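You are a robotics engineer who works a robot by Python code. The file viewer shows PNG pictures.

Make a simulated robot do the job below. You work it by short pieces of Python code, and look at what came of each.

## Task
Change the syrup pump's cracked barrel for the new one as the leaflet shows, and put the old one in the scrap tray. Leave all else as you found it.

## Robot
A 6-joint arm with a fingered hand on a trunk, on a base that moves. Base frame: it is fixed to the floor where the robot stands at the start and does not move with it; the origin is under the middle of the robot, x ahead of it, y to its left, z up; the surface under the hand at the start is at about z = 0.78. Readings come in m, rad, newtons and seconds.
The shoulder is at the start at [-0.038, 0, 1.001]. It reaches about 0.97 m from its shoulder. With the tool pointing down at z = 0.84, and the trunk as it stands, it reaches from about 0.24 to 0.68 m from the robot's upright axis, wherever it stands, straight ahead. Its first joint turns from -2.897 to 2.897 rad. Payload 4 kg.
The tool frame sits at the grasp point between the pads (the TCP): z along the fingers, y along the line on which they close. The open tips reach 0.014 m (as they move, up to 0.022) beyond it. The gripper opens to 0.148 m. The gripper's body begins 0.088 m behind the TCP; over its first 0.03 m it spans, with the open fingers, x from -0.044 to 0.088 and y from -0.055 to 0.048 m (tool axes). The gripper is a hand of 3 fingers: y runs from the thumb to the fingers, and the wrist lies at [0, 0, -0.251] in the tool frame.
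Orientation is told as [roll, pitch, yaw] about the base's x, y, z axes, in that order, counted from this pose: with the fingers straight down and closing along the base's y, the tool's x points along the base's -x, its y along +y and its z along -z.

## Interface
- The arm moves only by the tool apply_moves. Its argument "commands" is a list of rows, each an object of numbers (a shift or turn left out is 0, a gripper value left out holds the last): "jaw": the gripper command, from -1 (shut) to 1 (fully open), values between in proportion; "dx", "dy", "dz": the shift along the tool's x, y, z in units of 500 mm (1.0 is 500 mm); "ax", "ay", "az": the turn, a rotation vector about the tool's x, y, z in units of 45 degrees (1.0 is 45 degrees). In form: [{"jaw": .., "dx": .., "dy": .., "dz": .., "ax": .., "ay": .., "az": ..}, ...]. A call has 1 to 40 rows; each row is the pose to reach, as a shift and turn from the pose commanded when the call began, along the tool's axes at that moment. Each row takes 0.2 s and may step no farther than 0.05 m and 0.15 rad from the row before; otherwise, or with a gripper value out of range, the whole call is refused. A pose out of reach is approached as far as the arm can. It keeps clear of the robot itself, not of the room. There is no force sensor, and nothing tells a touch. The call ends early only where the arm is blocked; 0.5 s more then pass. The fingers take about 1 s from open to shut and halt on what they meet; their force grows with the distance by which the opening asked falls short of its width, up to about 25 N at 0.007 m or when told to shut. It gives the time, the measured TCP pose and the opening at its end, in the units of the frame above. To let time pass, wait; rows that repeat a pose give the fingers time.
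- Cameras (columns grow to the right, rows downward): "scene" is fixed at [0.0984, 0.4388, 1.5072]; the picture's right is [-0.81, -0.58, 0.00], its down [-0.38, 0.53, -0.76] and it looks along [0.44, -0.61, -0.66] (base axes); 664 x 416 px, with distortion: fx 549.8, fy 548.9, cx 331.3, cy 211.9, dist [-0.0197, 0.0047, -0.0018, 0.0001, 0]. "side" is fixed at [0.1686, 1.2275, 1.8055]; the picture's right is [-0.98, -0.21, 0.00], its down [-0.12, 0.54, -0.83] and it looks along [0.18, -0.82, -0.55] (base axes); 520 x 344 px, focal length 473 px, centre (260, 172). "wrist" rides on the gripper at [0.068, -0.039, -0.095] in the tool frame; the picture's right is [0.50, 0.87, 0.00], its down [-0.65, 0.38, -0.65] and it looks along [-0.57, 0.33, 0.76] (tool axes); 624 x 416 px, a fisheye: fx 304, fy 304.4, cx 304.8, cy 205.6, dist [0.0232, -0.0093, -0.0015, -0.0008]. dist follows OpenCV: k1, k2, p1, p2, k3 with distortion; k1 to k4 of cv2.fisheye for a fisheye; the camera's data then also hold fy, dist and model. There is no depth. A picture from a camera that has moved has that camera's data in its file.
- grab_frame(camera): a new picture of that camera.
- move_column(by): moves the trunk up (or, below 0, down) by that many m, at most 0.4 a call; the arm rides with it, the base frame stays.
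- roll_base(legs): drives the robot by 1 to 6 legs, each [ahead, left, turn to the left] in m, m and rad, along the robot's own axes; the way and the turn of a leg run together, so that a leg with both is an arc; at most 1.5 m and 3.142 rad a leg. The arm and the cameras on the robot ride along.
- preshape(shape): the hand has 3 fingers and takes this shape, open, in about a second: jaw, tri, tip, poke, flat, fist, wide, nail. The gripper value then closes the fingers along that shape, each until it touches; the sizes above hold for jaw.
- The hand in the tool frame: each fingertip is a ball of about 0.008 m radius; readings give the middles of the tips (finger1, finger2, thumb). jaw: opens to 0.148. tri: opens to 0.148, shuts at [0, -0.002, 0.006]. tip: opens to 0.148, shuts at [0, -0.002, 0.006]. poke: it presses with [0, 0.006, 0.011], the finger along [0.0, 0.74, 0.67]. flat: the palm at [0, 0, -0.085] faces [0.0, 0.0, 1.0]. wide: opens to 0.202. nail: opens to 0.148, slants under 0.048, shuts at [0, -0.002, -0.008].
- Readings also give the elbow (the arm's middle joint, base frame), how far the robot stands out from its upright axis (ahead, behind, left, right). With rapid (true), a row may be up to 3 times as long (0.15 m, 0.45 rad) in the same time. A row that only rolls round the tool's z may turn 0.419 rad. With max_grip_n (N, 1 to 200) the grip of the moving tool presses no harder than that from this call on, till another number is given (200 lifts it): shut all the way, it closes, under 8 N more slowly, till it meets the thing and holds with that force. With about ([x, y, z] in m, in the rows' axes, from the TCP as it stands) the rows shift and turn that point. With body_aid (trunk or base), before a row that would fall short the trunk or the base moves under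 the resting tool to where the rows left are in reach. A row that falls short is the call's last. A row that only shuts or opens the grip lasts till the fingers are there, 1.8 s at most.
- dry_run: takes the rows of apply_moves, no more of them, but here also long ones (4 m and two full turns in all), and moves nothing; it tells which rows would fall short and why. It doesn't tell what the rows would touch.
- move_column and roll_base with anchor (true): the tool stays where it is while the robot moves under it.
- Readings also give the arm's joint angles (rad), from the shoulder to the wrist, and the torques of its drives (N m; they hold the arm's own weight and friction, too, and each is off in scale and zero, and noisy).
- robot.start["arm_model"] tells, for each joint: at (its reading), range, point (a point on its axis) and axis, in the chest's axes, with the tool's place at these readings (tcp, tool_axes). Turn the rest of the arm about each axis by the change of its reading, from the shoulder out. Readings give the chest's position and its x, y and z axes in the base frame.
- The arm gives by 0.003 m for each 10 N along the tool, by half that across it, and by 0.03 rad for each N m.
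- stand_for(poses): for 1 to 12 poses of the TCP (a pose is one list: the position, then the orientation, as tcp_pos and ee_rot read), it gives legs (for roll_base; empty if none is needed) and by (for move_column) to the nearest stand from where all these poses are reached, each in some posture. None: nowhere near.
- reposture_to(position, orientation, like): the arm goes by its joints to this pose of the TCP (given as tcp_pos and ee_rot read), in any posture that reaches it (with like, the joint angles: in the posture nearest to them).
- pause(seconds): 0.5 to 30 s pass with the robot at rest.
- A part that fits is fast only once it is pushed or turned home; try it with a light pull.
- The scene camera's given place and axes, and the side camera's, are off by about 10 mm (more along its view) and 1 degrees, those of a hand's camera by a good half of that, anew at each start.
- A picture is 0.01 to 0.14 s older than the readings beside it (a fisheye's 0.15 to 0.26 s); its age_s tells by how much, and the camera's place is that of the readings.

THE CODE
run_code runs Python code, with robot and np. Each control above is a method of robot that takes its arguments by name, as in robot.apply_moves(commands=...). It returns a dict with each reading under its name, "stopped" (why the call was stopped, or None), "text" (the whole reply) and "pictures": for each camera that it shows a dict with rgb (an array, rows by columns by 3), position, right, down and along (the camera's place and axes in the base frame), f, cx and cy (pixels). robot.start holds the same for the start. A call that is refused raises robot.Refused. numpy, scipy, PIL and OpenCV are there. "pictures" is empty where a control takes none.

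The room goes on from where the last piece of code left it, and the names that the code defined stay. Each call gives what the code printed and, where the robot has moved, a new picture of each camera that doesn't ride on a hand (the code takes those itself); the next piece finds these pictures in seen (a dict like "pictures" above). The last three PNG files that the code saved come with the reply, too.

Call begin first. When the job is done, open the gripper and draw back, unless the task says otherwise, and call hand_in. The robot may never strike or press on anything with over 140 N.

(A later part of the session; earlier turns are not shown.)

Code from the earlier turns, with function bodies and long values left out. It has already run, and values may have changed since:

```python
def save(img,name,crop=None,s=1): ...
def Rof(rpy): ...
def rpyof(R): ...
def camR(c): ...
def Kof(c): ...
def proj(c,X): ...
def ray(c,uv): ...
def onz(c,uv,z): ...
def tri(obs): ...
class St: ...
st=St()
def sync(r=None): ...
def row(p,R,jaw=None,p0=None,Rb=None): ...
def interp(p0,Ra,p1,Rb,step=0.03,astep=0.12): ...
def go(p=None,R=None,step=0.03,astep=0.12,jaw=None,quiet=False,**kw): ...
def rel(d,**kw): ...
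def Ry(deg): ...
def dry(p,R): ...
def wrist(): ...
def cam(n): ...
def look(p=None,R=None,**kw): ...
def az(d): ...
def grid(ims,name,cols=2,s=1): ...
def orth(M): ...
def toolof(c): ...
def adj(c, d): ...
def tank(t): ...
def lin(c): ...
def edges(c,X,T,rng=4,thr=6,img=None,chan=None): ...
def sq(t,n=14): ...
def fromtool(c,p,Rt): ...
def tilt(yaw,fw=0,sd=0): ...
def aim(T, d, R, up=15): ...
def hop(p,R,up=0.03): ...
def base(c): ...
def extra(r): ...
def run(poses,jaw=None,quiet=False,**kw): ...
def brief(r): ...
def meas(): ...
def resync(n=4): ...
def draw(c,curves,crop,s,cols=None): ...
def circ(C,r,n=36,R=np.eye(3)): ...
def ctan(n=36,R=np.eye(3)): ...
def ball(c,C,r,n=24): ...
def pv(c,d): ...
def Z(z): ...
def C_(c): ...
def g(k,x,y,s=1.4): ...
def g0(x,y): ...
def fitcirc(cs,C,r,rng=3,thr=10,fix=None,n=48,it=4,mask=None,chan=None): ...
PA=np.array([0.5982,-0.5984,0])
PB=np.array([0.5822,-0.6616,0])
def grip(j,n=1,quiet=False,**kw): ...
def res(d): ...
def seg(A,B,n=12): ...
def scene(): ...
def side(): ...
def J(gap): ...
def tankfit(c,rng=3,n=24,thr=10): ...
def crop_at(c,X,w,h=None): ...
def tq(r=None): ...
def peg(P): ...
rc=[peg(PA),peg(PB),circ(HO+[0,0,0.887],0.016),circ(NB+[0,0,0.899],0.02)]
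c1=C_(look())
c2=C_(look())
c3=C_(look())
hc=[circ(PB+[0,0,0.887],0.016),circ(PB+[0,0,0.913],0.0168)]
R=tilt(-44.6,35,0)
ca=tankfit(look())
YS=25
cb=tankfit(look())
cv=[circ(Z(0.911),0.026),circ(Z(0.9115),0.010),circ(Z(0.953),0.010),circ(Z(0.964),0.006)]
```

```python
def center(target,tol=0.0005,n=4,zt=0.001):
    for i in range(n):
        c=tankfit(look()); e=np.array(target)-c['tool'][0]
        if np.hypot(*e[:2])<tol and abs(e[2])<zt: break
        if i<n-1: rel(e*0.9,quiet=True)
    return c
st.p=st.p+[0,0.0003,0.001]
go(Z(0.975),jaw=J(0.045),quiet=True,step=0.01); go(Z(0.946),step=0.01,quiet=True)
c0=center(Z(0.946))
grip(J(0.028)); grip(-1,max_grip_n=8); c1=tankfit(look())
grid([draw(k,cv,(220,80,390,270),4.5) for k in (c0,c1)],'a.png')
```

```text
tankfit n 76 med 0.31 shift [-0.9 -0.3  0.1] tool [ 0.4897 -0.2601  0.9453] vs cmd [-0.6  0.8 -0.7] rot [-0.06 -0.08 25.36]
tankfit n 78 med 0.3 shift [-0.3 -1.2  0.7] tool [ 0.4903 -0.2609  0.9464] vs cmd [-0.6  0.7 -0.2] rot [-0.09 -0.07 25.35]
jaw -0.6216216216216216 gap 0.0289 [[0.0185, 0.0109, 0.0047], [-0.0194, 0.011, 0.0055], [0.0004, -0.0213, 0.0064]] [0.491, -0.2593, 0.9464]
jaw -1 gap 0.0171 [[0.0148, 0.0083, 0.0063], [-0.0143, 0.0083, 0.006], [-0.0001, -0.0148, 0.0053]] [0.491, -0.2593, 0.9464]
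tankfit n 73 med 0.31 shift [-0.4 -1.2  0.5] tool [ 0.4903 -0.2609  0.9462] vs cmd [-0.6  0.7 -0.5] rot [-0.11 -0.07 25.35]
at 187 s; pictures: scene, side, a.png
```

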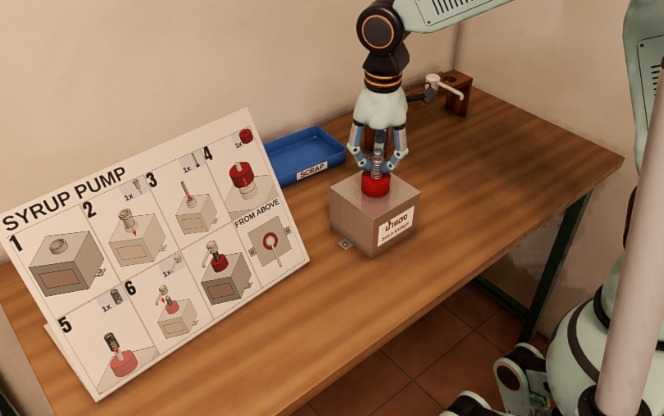

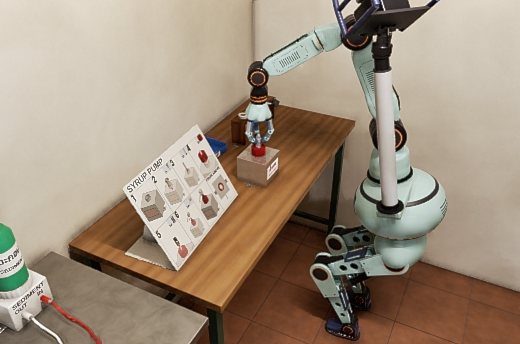

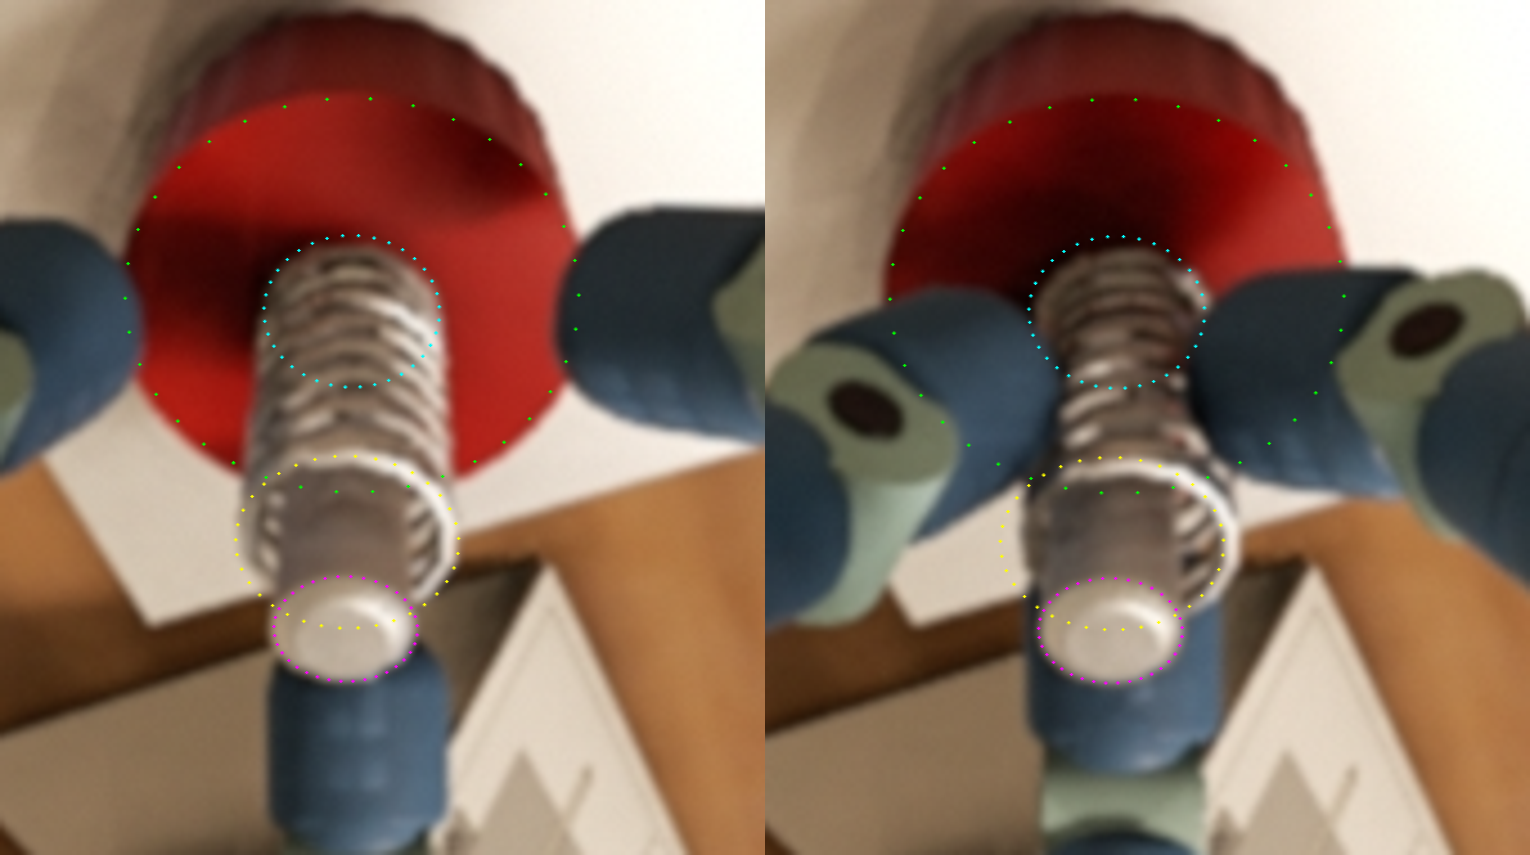

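```python
rel(-0.0008*az(YS+120),quiet=True)
ims=[]
for z in [0.956,0.98,1.012]:
    go([st.p[0],st.p[1],z],step=0.005,quiet=True); tq(); c=tankfit(look()); ims.append(draw(c,[cv[0],cv[3]],(220,40,390,270),3.5))
ims.append(draw(scene(),[cv[0],cv[3]],(345,105,415,200),8.4))
grid(ims,'a.png',4); SG=c
```

```text
cmdz 0.9560 err [ 0.9  2.2 -1.2] tq [-0.55, -14.51, 0.31, -7.03, 0.03, 0.01, -0.05] gap 0.0173 tipz 0.0054 rot [-0.1 -0.2 25.4]
tankfit n 69 med 0.32 shift [-0.9 -0.6 -0. ] tool [ 0.4919 -0.2612  0.9551] vs cmd [ 0.3  0.8 -0.9] rot [-0.14 -0.05 25.33]
cmdz 0.9800 err [-0.5 -0.9  1.3] tq [-1.03, -14.1, -0.02, -7.05, 0.01, -0.03, 0.01] gap 0.017 tipz 0.0055 rot [-0.1 -0.2 25.4]
tankfit n 74 med 0.35 shift [ 0.1 -0.3 -0.2] tool [ 0.4917 -0.263   0.9801] vs cmd [ 0.2 -0.9  0.1] rot [-0.13 -0.02 25.34]
cmdz 1.0120 err [-0.3 -0.3  1. ] tq [-0.27, -14.45, 0.06, -7.08, 0.04, 0.02, -0.03] gap 0.0171 tipz 0.0055 rot [-0.1 -0.2 25.4]
tankfit n 74 med 0.21 shift [-0.3  0.3 -0.5] tool [ 0.4916 -0.2618  1.0126] vs cmd [-0.   0.2  0.6] rot [-0.1  -0.07 25.3 ]
at 192 s; pictures: scene, side
```

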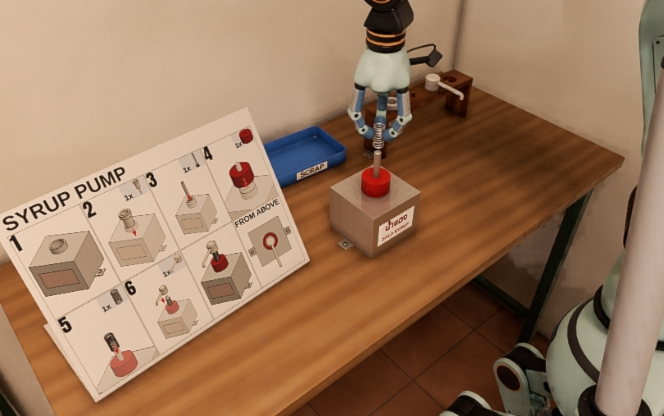

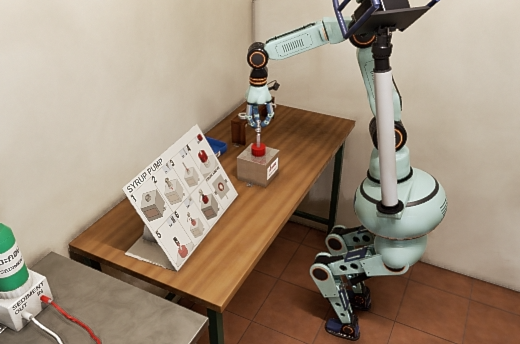

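```python
p,Rt=SG['tool']
sv=[circ(p+[0,0,-0.035],0.010),circ(p+[0,0,0.007],0.010),circ(Z(0.964),0.006)]
grid([draw(SG,sv,(240,80,370,260),5),draw(scene(),sv,(345,105,415,200),9.4)],'a.png',2)
```

```text
at 192 s; pictures: a.png
```

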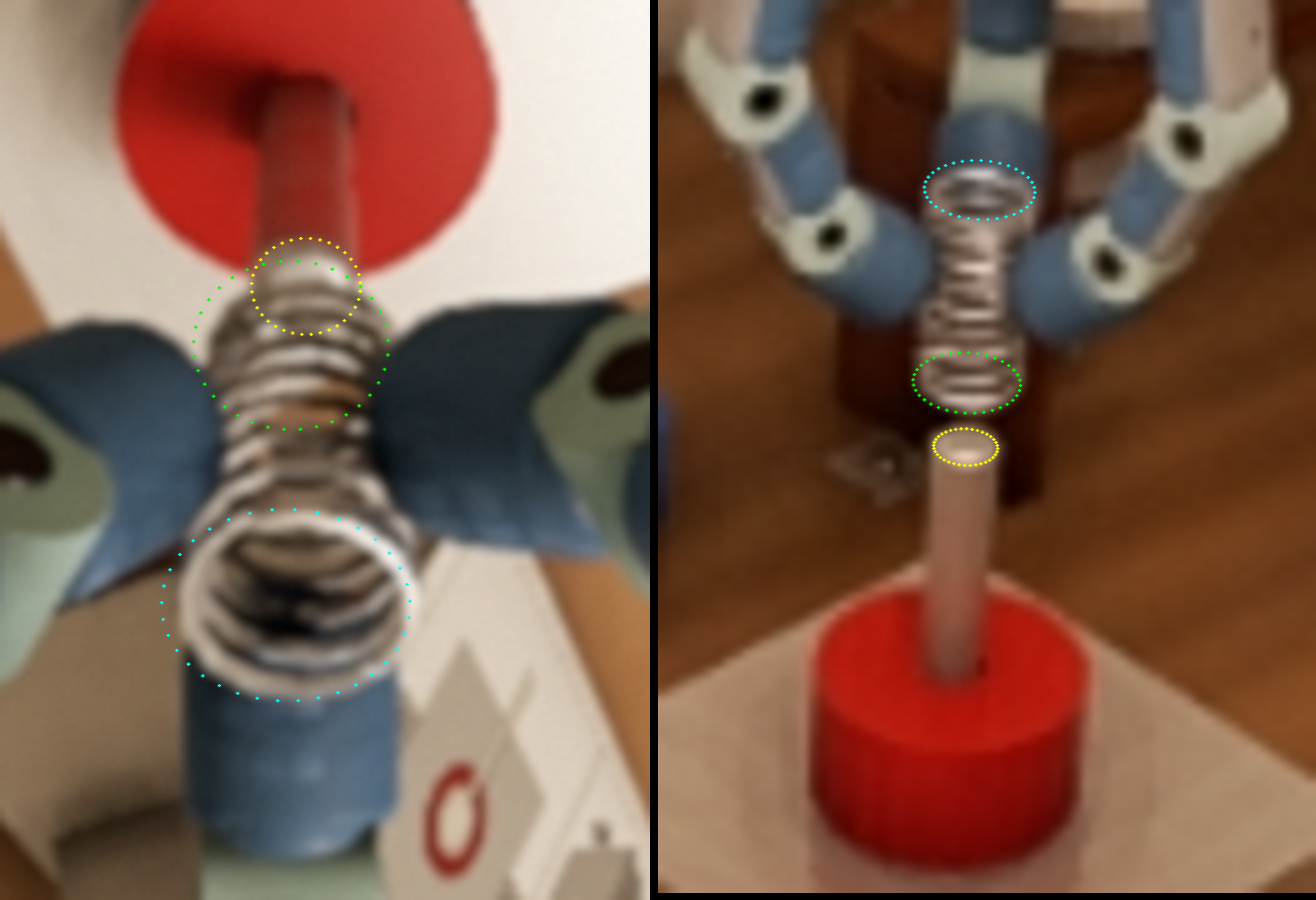

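```python
rel([0,0,0.015],quiet=True); go(PA+[0,0,1.01],step=0.025,quiet=True); go(PA+[0,0,0.965],step=0.015,quiet=True); resync(4); go(PA+[0,0,0.945],Ry(YS),step=0.01)
c=C_(look()); p=c['tool'][0]; print(p, st.r['joint angles'])
sv=[circ(p+[0,0,-0.035],0.010),circ(p+[0,0,0.007],0.010)]
grid([draw(c,sv+rc,(200,40,420,260),4),draw(scene(),sv+rc,(380,35,470,125),9.4)],'a.png',2)
```

```text
resync [0.0026 0.0004 0.001 ] [0.0005 0.0003 0.0002] [ 0.0218 -0.1228  0.3142]
t 200.5 tcp [0.5963, -0.5992, 0.9445] err mm [-1.9 -0.8 -0.5] rot [ 0.1  0.  24.8] gap 0.0172 stop None
[ 0.5965 -0.5983  0.9446] [0.251, 0.593, 0.0, 1.021, 0.049, 1.337, -2.508]
at 201 s; pictures: scene, side, a.png
```

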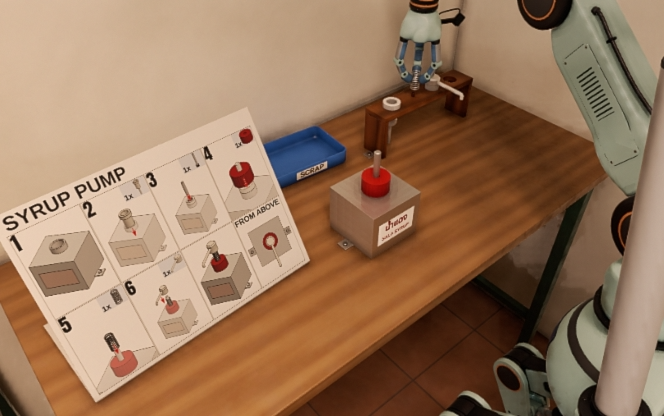

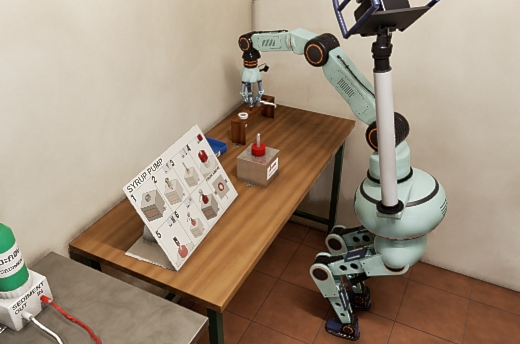

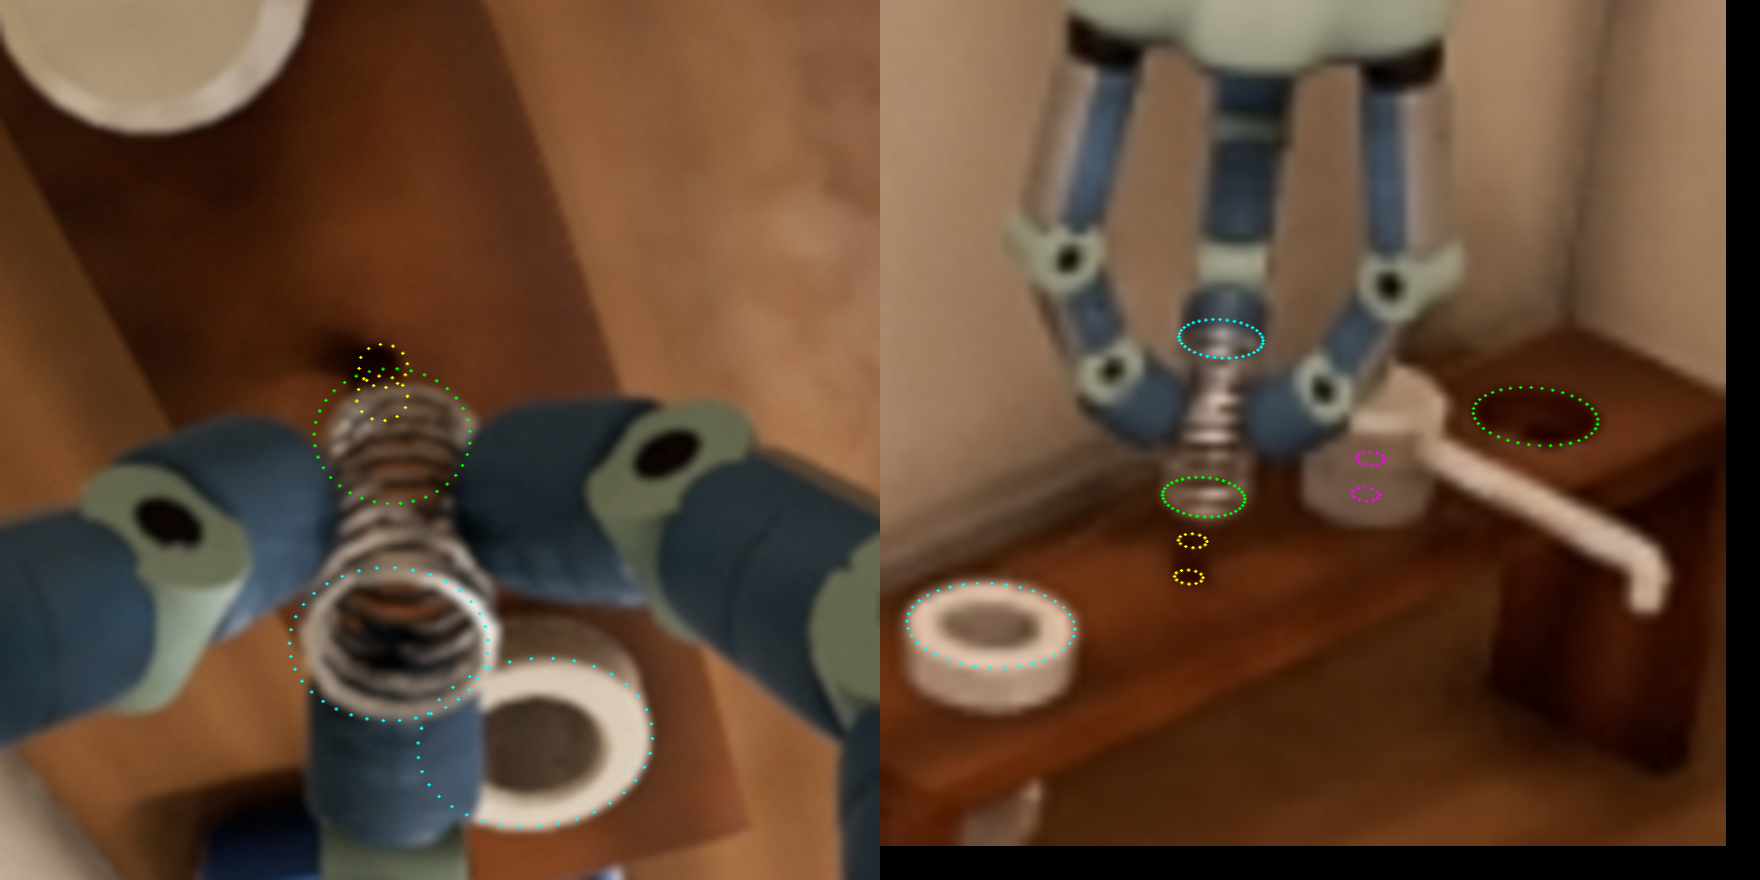

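```python
rel([0.002,-0.001,0],quiet=True); xy=st.p[:2].copy()
for z in [0.935,0.928,0.924,0.9225,0.9215]:
    go([*xy,z],step=0.005,quiet=True); tq()
c0=C_(look()); print(c0['tool'][0])
grip(J(0.027)); grip(J(0.040)); c1=C_(look())
go([*xy,0.975],step=0.01,quiet=True); c2=C_(look())
sv=[circ(PA+[0,0,0.887],0.010),circ(PA+[0,0,0.929],0.010)]
grid([draw(k,sv,(220,70,390,260),3.5) for k in (c0,c1,c2)]+[draw(scene(),sv,(380,35,470,125),6.6)],'a.png',2)
```

```text
cmdz 0.9350 err [-1.2  0.1  0.8] tq [1.03, -24.2, 0.23, -7.14, -0.01, -0.12, -0.04] gap 0.0172 tipz 0.0052 rot [ 0.1  0.  24.8]
cmdz 0.9280 err [ 0.5 -1.4 -0.3] tq [1.2, -24.35, 0.05, -7.08, 0.06, -0.11, -0.01] gap 0.0172 tipz 0.0052 rot [ 0.1  0.  24.8]
cmdz 0.9240 err [-0.7 -0.7 -1.1] tq [0.65, -23.41, 0.18, -7.55, -0.06, 0.04, 0.03] gap 0.0175 tipz 0.0054 rot [ 0.1  0.  24.8]
cmdz 0.9225 err [-0.3 -1.1 -0.2] tq [1.01, -23.74, 0.04, -7.29, -0.01, -0.11, 0.01] gap 0.0175 tipz 0.0054 rot [ 0.1  0.  24.8]
cmdz 0.9215 err [-1.2 -2.1 -1.4] tq [0.96, -22.95, 0.23, -6.99, 0.06, 0.05, -0.01] gap 0.0175 tipz 0.0054 rot [ 0.   0.  24.8]
[ 0.5992 -0.6005  0.9204]
jaw -0.6351351351351351 gap 0.0268 [[0.0188, 0.0102, 0.006], [-0.0186, 0.0107, 0.0068], [-0.0001, -0.0209, 0.0051]] [0.5989, -0.6014, 0.9198]
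jaw -0.45945945945945943 gap 0.0408 [[0.0241, 0.0135, 0.0063], [-0.0245, 0.0135, 0.0061], [0.0005, -0.0287, 0.0047]] [0.599, -0.6014, 0.9199]
at 210 s; pictures: scene, side, a.png
```

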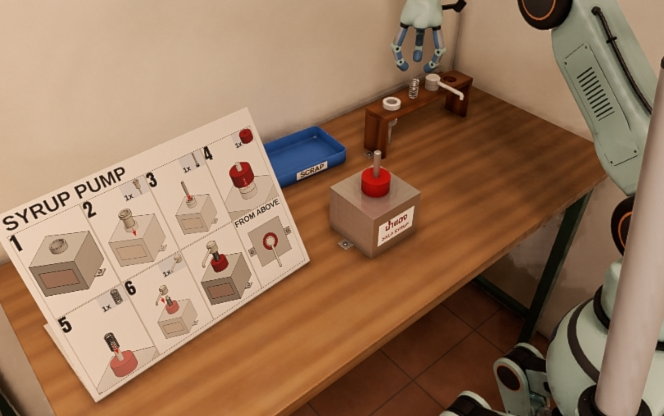

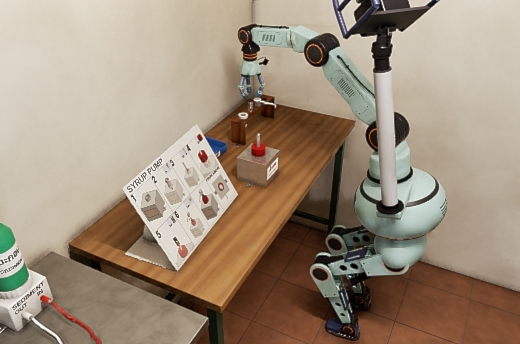

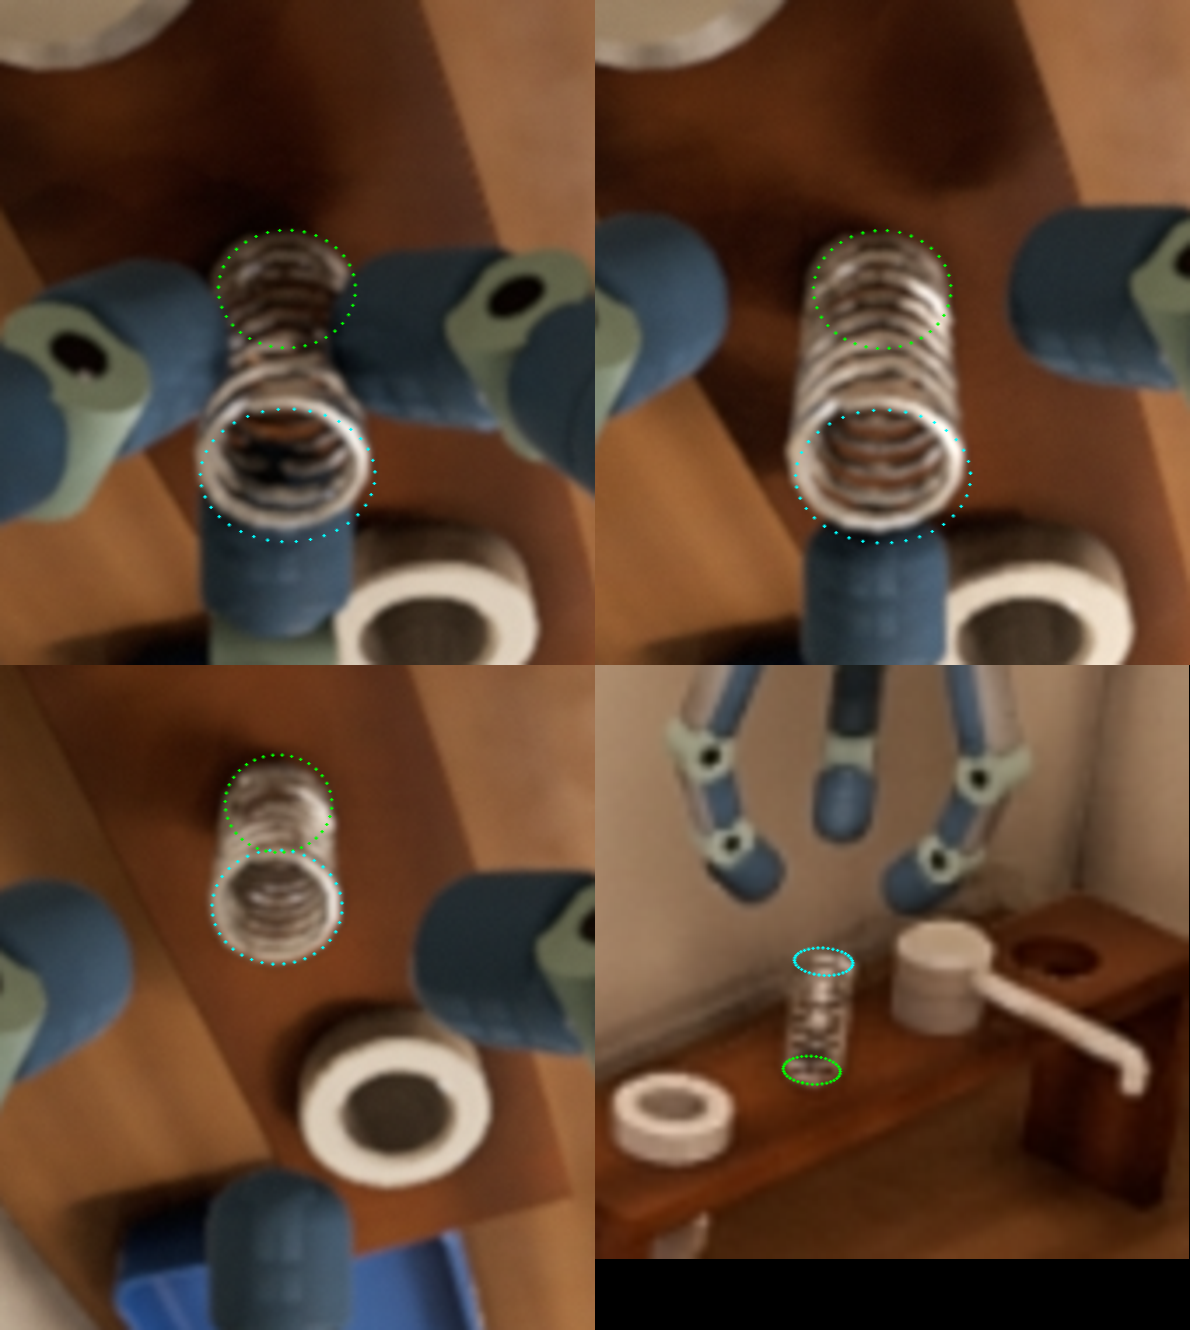

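```python
go([*xy,1.02],quiet=True); go(Z(1.02),Ry(YS),jaw=J(0.08),step=0.025,quiet=True); go(Z(0.96),step=0.015,quiet=True); center(Z(0.96),n=2)
rel([0,0,-0.056],step=0.012,quiet=True)
c0=center(Z(0.904))
grip(J(0.062)); grip(-1,max_grip_n=25); c1=tankfit(look()); tq()
cv=[circ(Z(0.911),0.026),circ(Z(0.8825),0.026),circ(Z(0.964),0.006)]
grid([draw(k,cv,(160,70,450,360),2.8) for k in (c0,c1)],'a.png')
```

```text
tankfit n 76 med 0.2 shift [-0.4 -0.3 -0. ] tool [ 0.4902 -0.2606  0.9615] vs cmd [-0.2  0.3  1.5] rot [ 0.    0.03 24.77]
tankfit n 77 med 0.2 shift [ 0.1  0.2 -0. ] tool [ 0.4901 -0.2607  0.9596] vs cmd [-0.5  0.5  1. ] rot [ 0.02  0.   24.81]
tankfit n 77 med 0.42 shift [ 0.2 -1.4 -0.1] tool [ 0.4896 -0.2617  0.9013] vs cmd [-0.9 -0.6 -1.3] rot [-0.02 -0.01 24.78]
tankfit n 82 med 0.43 shift [ 0.4 -0.4  0.2] tool [ 0.4896 -0.2617  0.9034] vs cmd [-1.6 -1.3 -1.7] rot [-0.02  0.01 24.8 ]
tankfit n 80 med 0.42 shift [-0.6  0.2  0.1] tool [ 0.4906 -0.2598  0.9044] vs cmd [-1.3 -0.1 -1.3] rot [-0.01  0.   24.78]
tankfit n 79 med 0.38 shift [-0.2 -0.4 -0.3] tool [ 0.4904 -0.2612  0.9033] vs cmd [-1.3 -0.5 -2. ] rot [-0.02 -0.01 24.76]
jaw -0.16216216216216217 gap 0.0581 [[0.0312, 0.018, 0.0047], [-0.0304, 0.0168, 0.0051], [0.0007, -0.0375, 0.0066]] [0.4898, -0.2615, 0.9036]
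jaw -1 gap 0.0485 [[0.0284, 0.016, 0.0051], [-0.0272, 0.0162, 0.006], [-0.0004, -0.0314, 0.0058]] [0.49, -0.2618, 0.9033]
tankfit n 69 med 0.29 shift [-0.3 -0.4 -0.4] tool [ 0.4906 -0.2615  0.903 ] vs cmd [-1.1 -0.8 -2.3] rot [ 0.01  0.   24.75]
cmdz 0.9053 err [-1.6 -1.2 -2. ] tq [-1.02, -18.09, 0.27, -8.16, 0.02, -0.13, -0.04] gap 0.0485 tipz 0.0056 rot [ 0.1  0.  24.7]
at 225 s; pictures: scene, side, a.png
```

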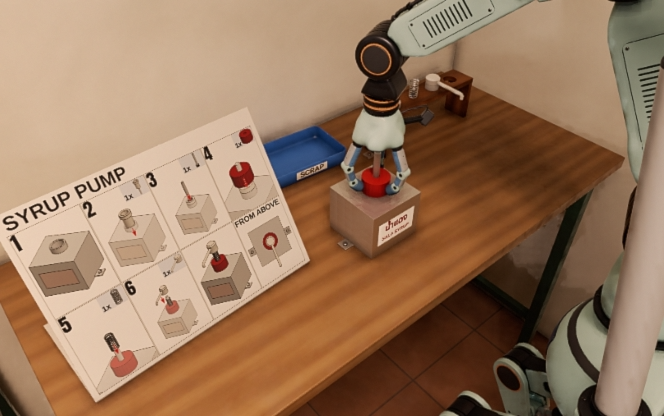

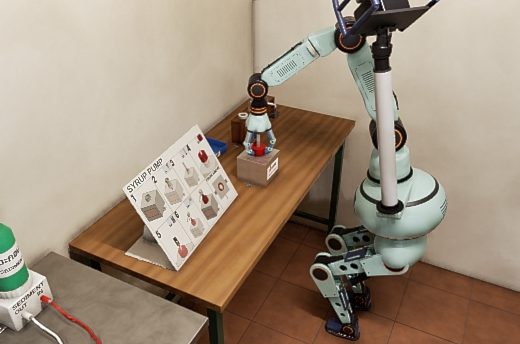

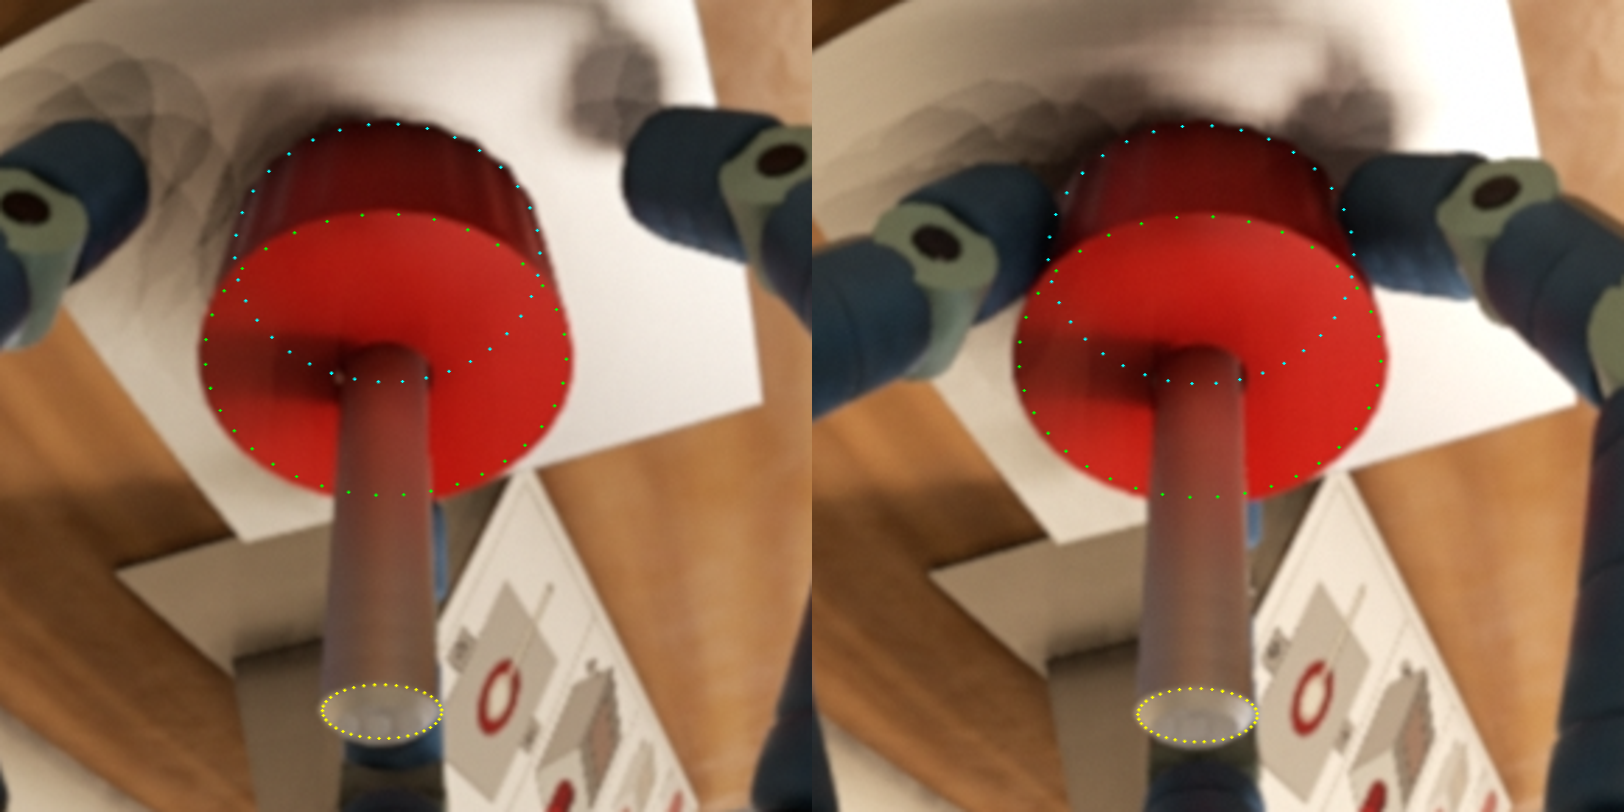

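```python
CG0=c1; z0=st.p[2]
for i in range(7):
    rel([0,0,0.0015],quiet=True); tq()
    if st.r['joint torques'][1]<-26.5 or (i>1 and st.r['tcp_pos'][2]-st.p[2]>-0.002): break
c2=tankfit(look())
grid([draw(c2,cv,(160,70,450,360),2.8),draw(scene(),cv,(335,120,425,210),9)],'a.png')
```

```text
cmdz 0.9068 err [-1.7 -1.  -3.5] tq [-2.27, -18.84, 0.18, -7.76, 0.38, 0.0, -0.01] gap 0.0485 tipz 0.0056 rot [ 0.1  0.  24.7]
cmdz 0.9083 err [-1.7 -0.9 -4.7] tq [-2.56, -20.93, 0.12, -9.25, 0.52, 0.28, -0.01] gap 0.0485 tipz 0.0056 rot [ 0.1  0.1 24.7]
cmdz 0.9098 err [-1.8 -0.9 -5.9] tq [-2.56, -23.6, 0.32, -10.4, 0.62, 0.5, -0.08] gap 0.0481 tipz 0.0056 rot [ 0.1  0.1 24.7]
cmdz 0.9113 err [-1.8 -0.9 -7.4] tq [-2.61, -22.73, 0.05, -10.39, 0.64, 0.32, -0.03] gap 0.0481 tipz 0.0056 rot [ 0.1  0.1 24.7]
cmdz 0.9128 err [-3.  -1.1 -7.7] tq [-2.8, -25.64, 0.04, -11.73, 0.65, 0.56, -0.07] gap 0.0481 tipz 0.0056 rot [ 0.   0.2 24.9]
cmdz 0.9143 err [-3.  -1.1 -9. ] tq [-3.18, -26.85, 0.16, -12.53, 0.63, 0.63, -0.05] gap 0.048 tipz 0.0059 rot [ 0.   0.2 24.9]
tankfit n 69 med 0.42 shift [ 0.3 -0.1 -0.4] tool [ 0.4902 -0.2612  0.9042] vs cmd [ -1.5  -0.5 -10.1] rot [ 0.04  0.2  24.91]
at 227 s; pictures: scene, side, a.png
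```

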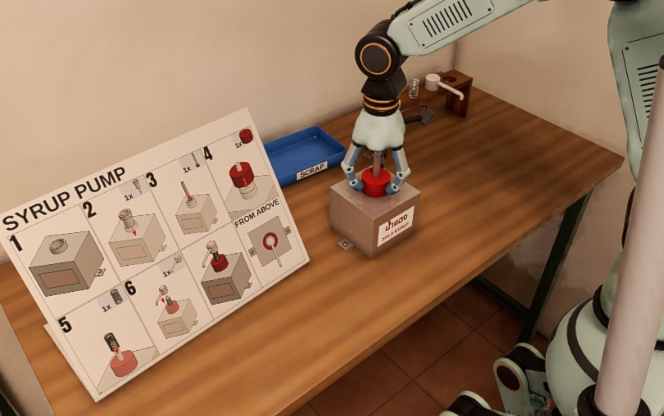

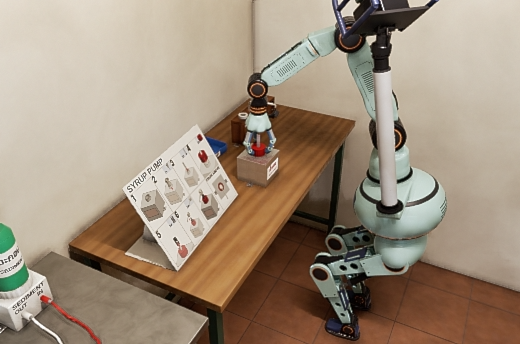

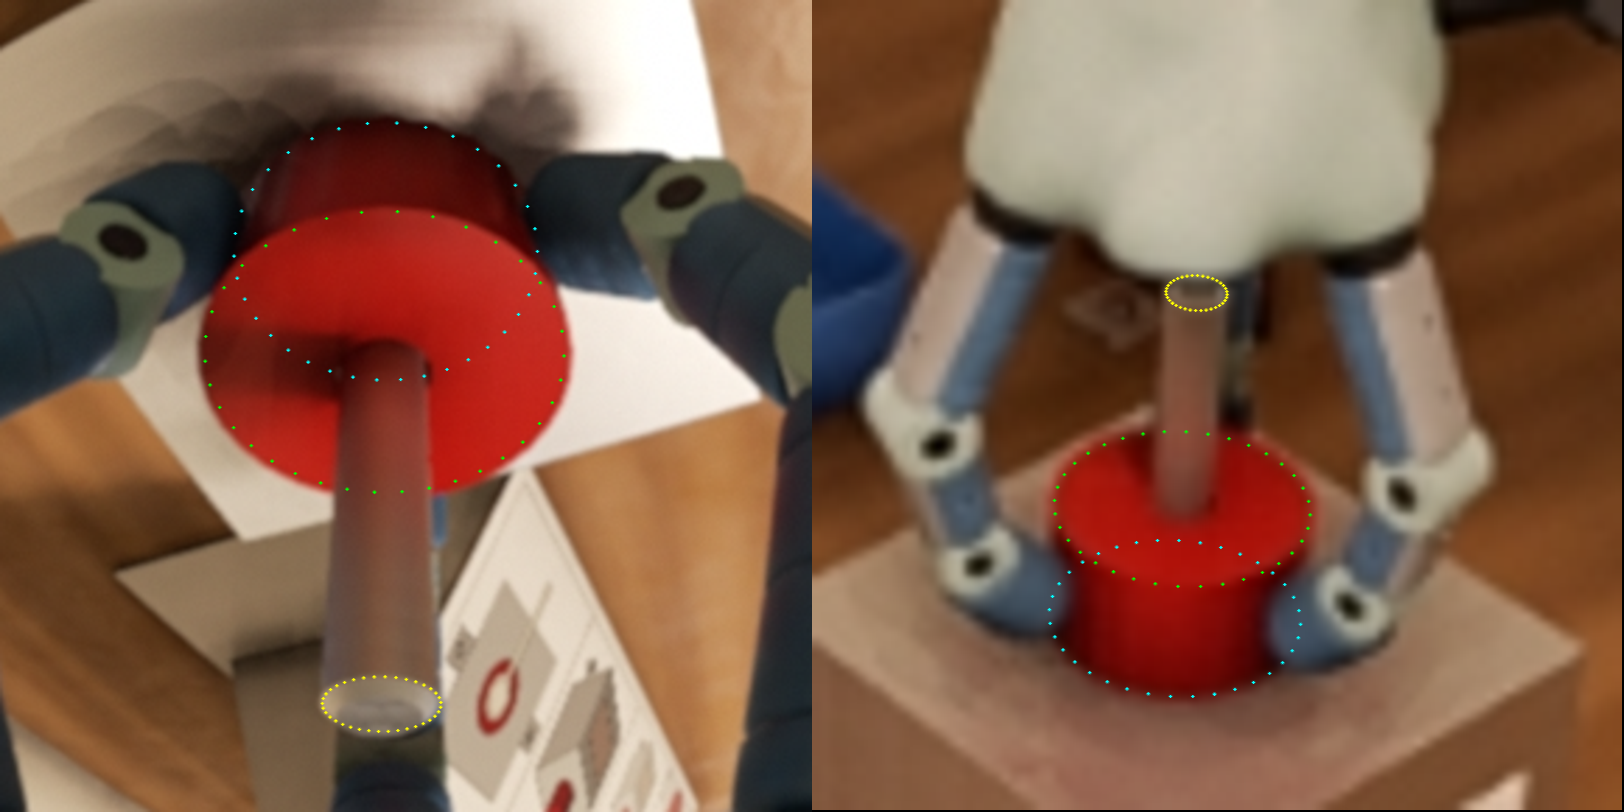

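```python
go([st.p[0]-0.0005,st.p[1],0.9045],step=0.004,quiet=True); tq()
ims=[draw(tankfit(look()),cv,(160,70,450,360),2.8)]
for y in [28,31,35,40]:
    go(None,Ry(y),quiet=True); tq()
ims.append(draw(tankfit(look()),cv,(160,70,450,360),2.8))
grid(ims,'a.png')
```

```text
cmdz 0.9045 err [-0.4 -0.8 -2. ] tq [-2.38, -17.57, 0.19, -7.01, 0.49, -0.03, -0.02] gap 0.0481 tipz 0.0057 rot [-0.1  0.  24.8]
tankfit n 70 med 0.36 shift [-0.9 -0.2  0.6] tool [ 0.4904 -0.2612  0.9031] vs cmd [-0.8 -0.6 -1.4] rot [-0.06 -0.02 24.81]
cmdz 0.9045 err [-0.6 -0.8 -2.1] tq [-2.24, -16.61, 0.06, -6.93, 0.51, -0.12, -0.1] gap 0.0486 tipz 0.0054 rot [-0.1  0.  27.5]
cmdz 0.9045 err [-0.6 -0.8 -2. ] tq [-2.41, -17.78, 0.24, -7.17, 0.45, -0.07, -0.08] gap 0.0482 tipz 0.0057 rot [-0.2  0.  30.6]
cmdz 0.9045 err [-0.5 -0.7 -2. ] tq [-2.43, -17.37, -0.06, -7.22, 0.48, -0.05, -0.03] gap 0.0482 tipz 0.0057 rot [-0.3  0.  34.7]
cmdz 0.9045 err [-0.3 -0.9 -2. ] tq [-0.84, -16.97, 0.13, -7.76, 0.11, -0.1, -0.05] gap 0.0482 tipz 0.0056 rot [-0.2 -0.1 39.9]
tankfit n 74 med 0.27 shift [-0.1 -0.  -0.2] tool [ 0.4906 -0.2613  0.9031] vs cmd [-0.6 -0.6 -1.4] rot [-0.19 -0.01 39.85]
at 231 s; pictures: scene, side, a.png
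```

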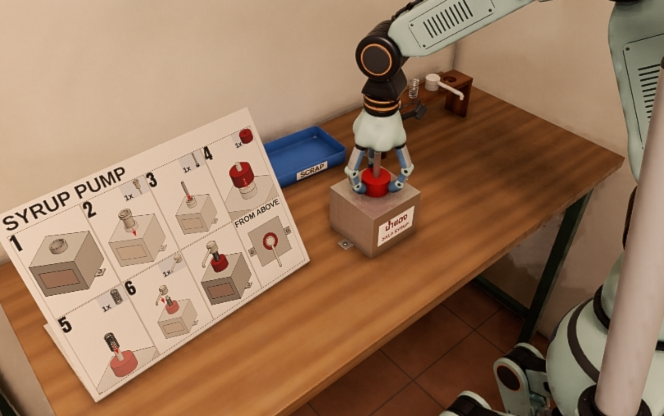

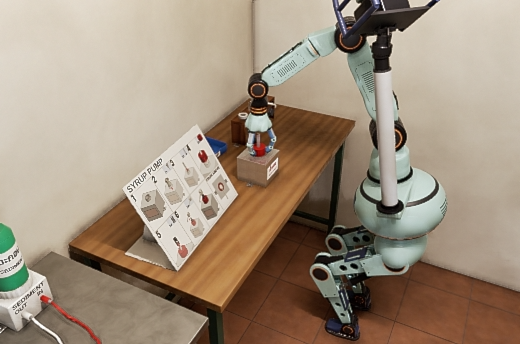

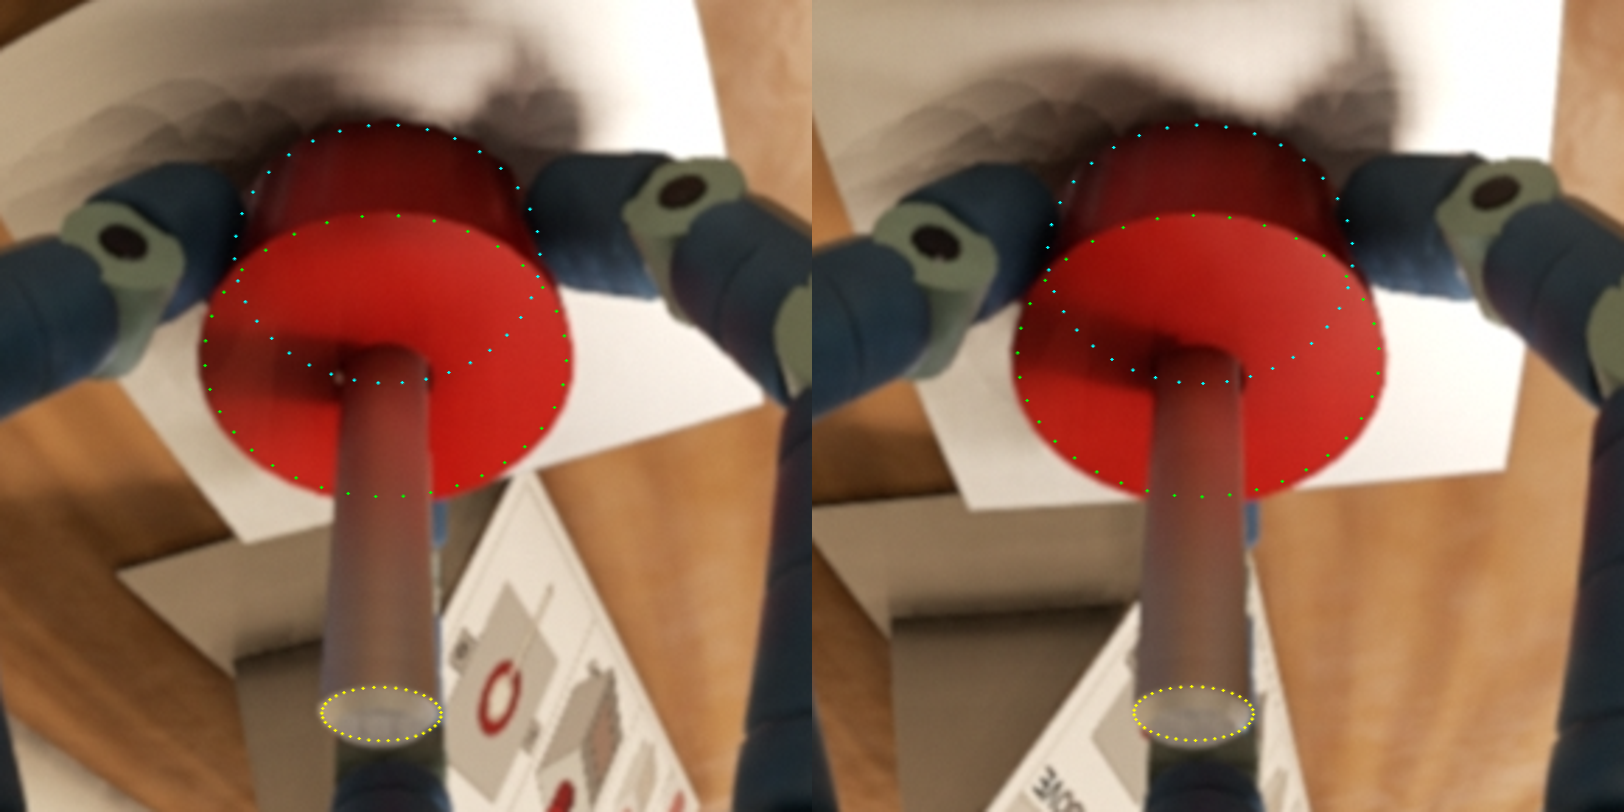

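```python
for i in range(4):
    rel([0,0,0.0015],quiet=True); tq()
    if st.r['joint torques'][1]<-21: break
c2=tankfit(look())
grid([draw(c2,cv,(160,70,450,360),2.8),draw(scene(),cv,(335,120,425,210),9)],'a.png')
```

```text
cmdz 0.9060 err [-0.3 -0.9 -3.3] tq [-0.89, -18.92, 0.06, -8.48, 0.06, -0.03, -0.09] gap 0.0482 tipz 0.0057 rot [-0.1 -0.1 39.9]
cmdz 0.9075 err [-0.4 -0.8 -4.6] tq [-2.26, -20.02, 0.21, -8.6, 0.39, 0.0, -0.02] gap 0.0482 tipz 0.0057 rot [-0.2  0.  39.8]
cmdz 0.9090 err [-0.7 -0.3 -5.6] tq [-1.79, -22.8, 0.0, -10.8, 0.15, -0.07, -0.06] gap 0.0482 tipz 0.0057 rot [-0.1  0.1 39.8]
tankfit n 74 med 0.26 shift [ 0.2 -0.6 -0. ] tool [ 0.4906 -0.2612  0.9038] vs cmd [-0.6 -0.6 -5.2] rot [-0.12  0.05 39.87]
at 233 s; pictures: scene, side, a.png
```

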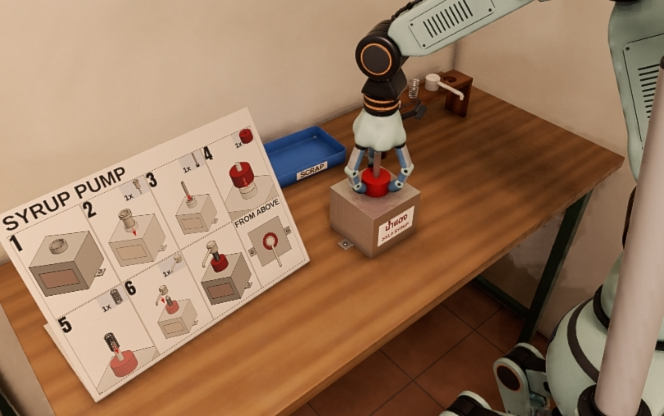

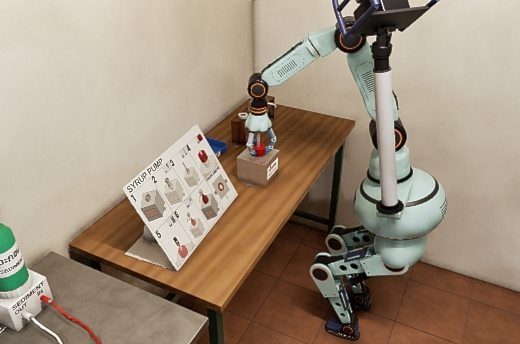

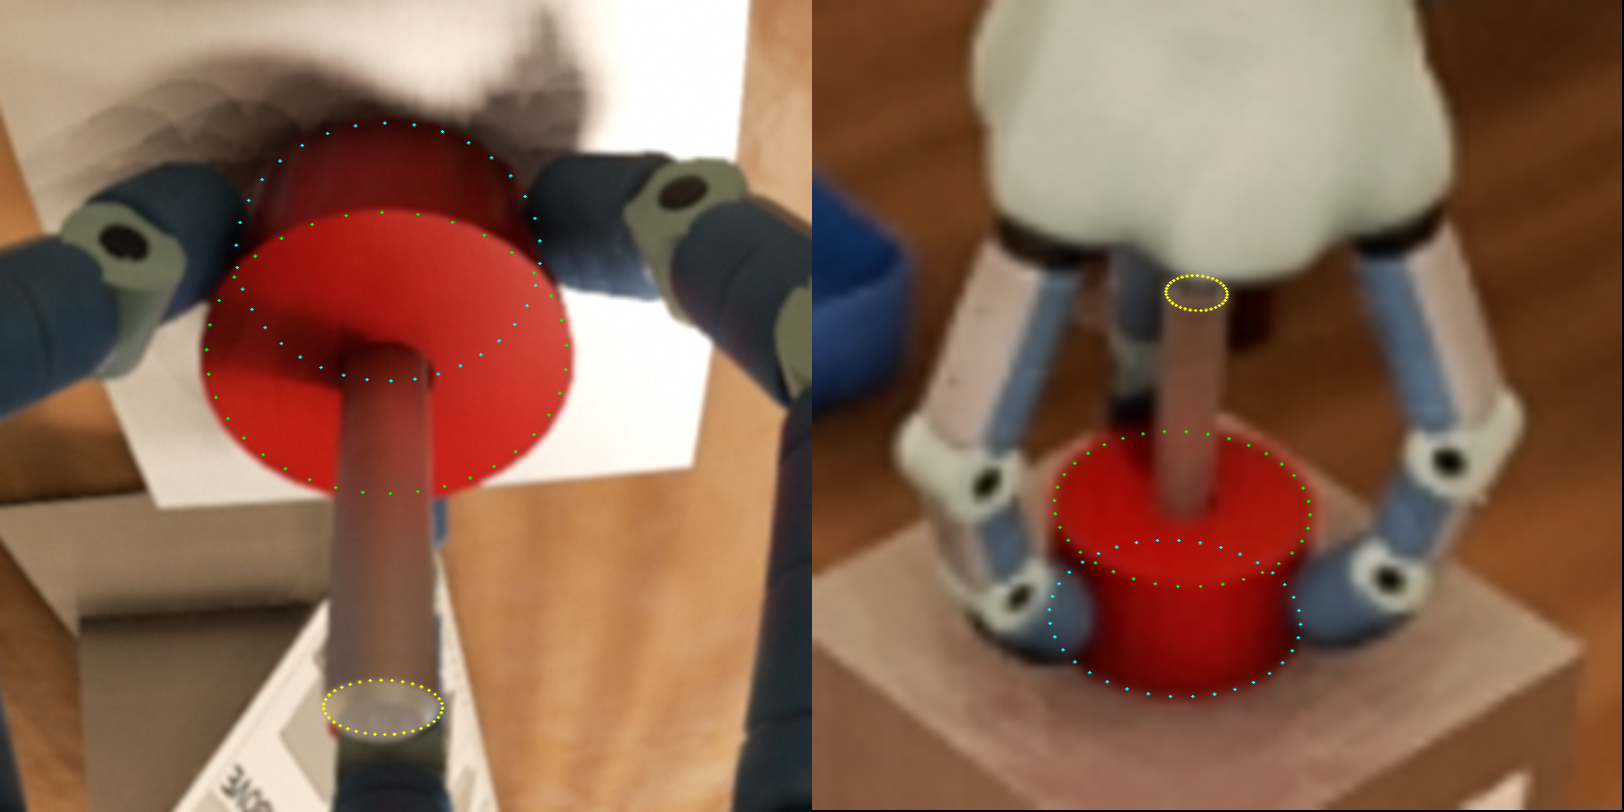

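```python
go([st.p[0],st.p[1],0.9052],quiet=True); tq()
for y in range(45,81,5):
    go(None,Ry(y),quiet=True); tq()
    if abs(st.r['joint torques'][6])>0.4: break
c2=tankfit(look()); print([l for l in st.r['text'].split('\n') if 'allow' in l])
grid([draw(c2,cv,(160,70,450,360),2.8),draw(scene(),cv,(335,120,425,210),9)],'a.png')
```

```text
cmdz 0.9052 err [-0.7 -0.2 -2.2] tq [-1.97, -18.08, 0.08, -8.06, 0.32, -0.45, -0.01] gap 0.0482 tipz 0.0054 rot [-0.2 -0.1 39.8]
cmdz 0.9052 err [-0.7 -0.2 -2.3] tq [-2.23, -17.91, 0.1, -7.49, 0.45, -0.27, -0.05] gap 0.0482 tipz 0.0054 rot [-0.2 -0.1 45. ]
cmdz 0.9052 err [-0.7 -0.3 -2.3] tq [-0.85, -16.73, 0.11, -7.9, 0.18, -0.21, 0.02] gap 0.0482 tipz 0.0054 rot [-0.3  0.  49.7]
cmdz 0.9052 err [-0.7 -0.3 -1.9] tq [-1.07, -20.14, -0.04, -9.39, 0.1, -0.1, -0.07] gap 0.0482 tipz 0.0059 rot [-0.1 -0.1 54.9]
cmdz 0.9052 err [-0.8 -0.1 -1.8] tq [-2.45, -19.74, 0.12, -8.89, 0.45, 0.01, -0.06] gap 0.0482 tipz 0.0057 rot [-0.1  0.1 60.1]
cmdz 0.9052 err [-0.8 -0.1 -1.8] tq [-2.62, -20.35, 0.02, -8.59, 0.47, -0.05, -0.07] gap 0.0482 tipz 0.0057 rot [-0.1  0.1 64.9]
cmdz 0.9052 err [-0.9 -0.1 -1.7] tq [-2.01, -19.92, 0.2, -8.51, 0.38, 0.46, -0.06] gap 0.0482 tipz 0.0057 rot [-0.1  0.1 70. ]
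cmdz 0.9052 err [-0.7 -0.2 -1.7] tq [-1.13, -20.24, 0.09, -9.67, 0.14, -0.2, 0.0] gap 0.0482 tipz 0.0056 rot [ 0.1  0.1 74.8]
cmdz 0.9052 err [-0.6 -0.2 -1.7] tq [-0.98, -19.5, 0.11, -9.52, 0.12, -0.42, -0.05] gap 0.0482 tipz 0.0056 rot [ 0.   0.2 80. ]
tankfit n 66 med 0.43 shift [ 0.2 -0.8  0.6] tool [ 0.4908 -0.2613  0.9041] vs cmd [-0.4 -0.6 -1.1] rot [-0.01  0.1  80.02]
[]
at 239 s; pictures: scene, side, a.png
```

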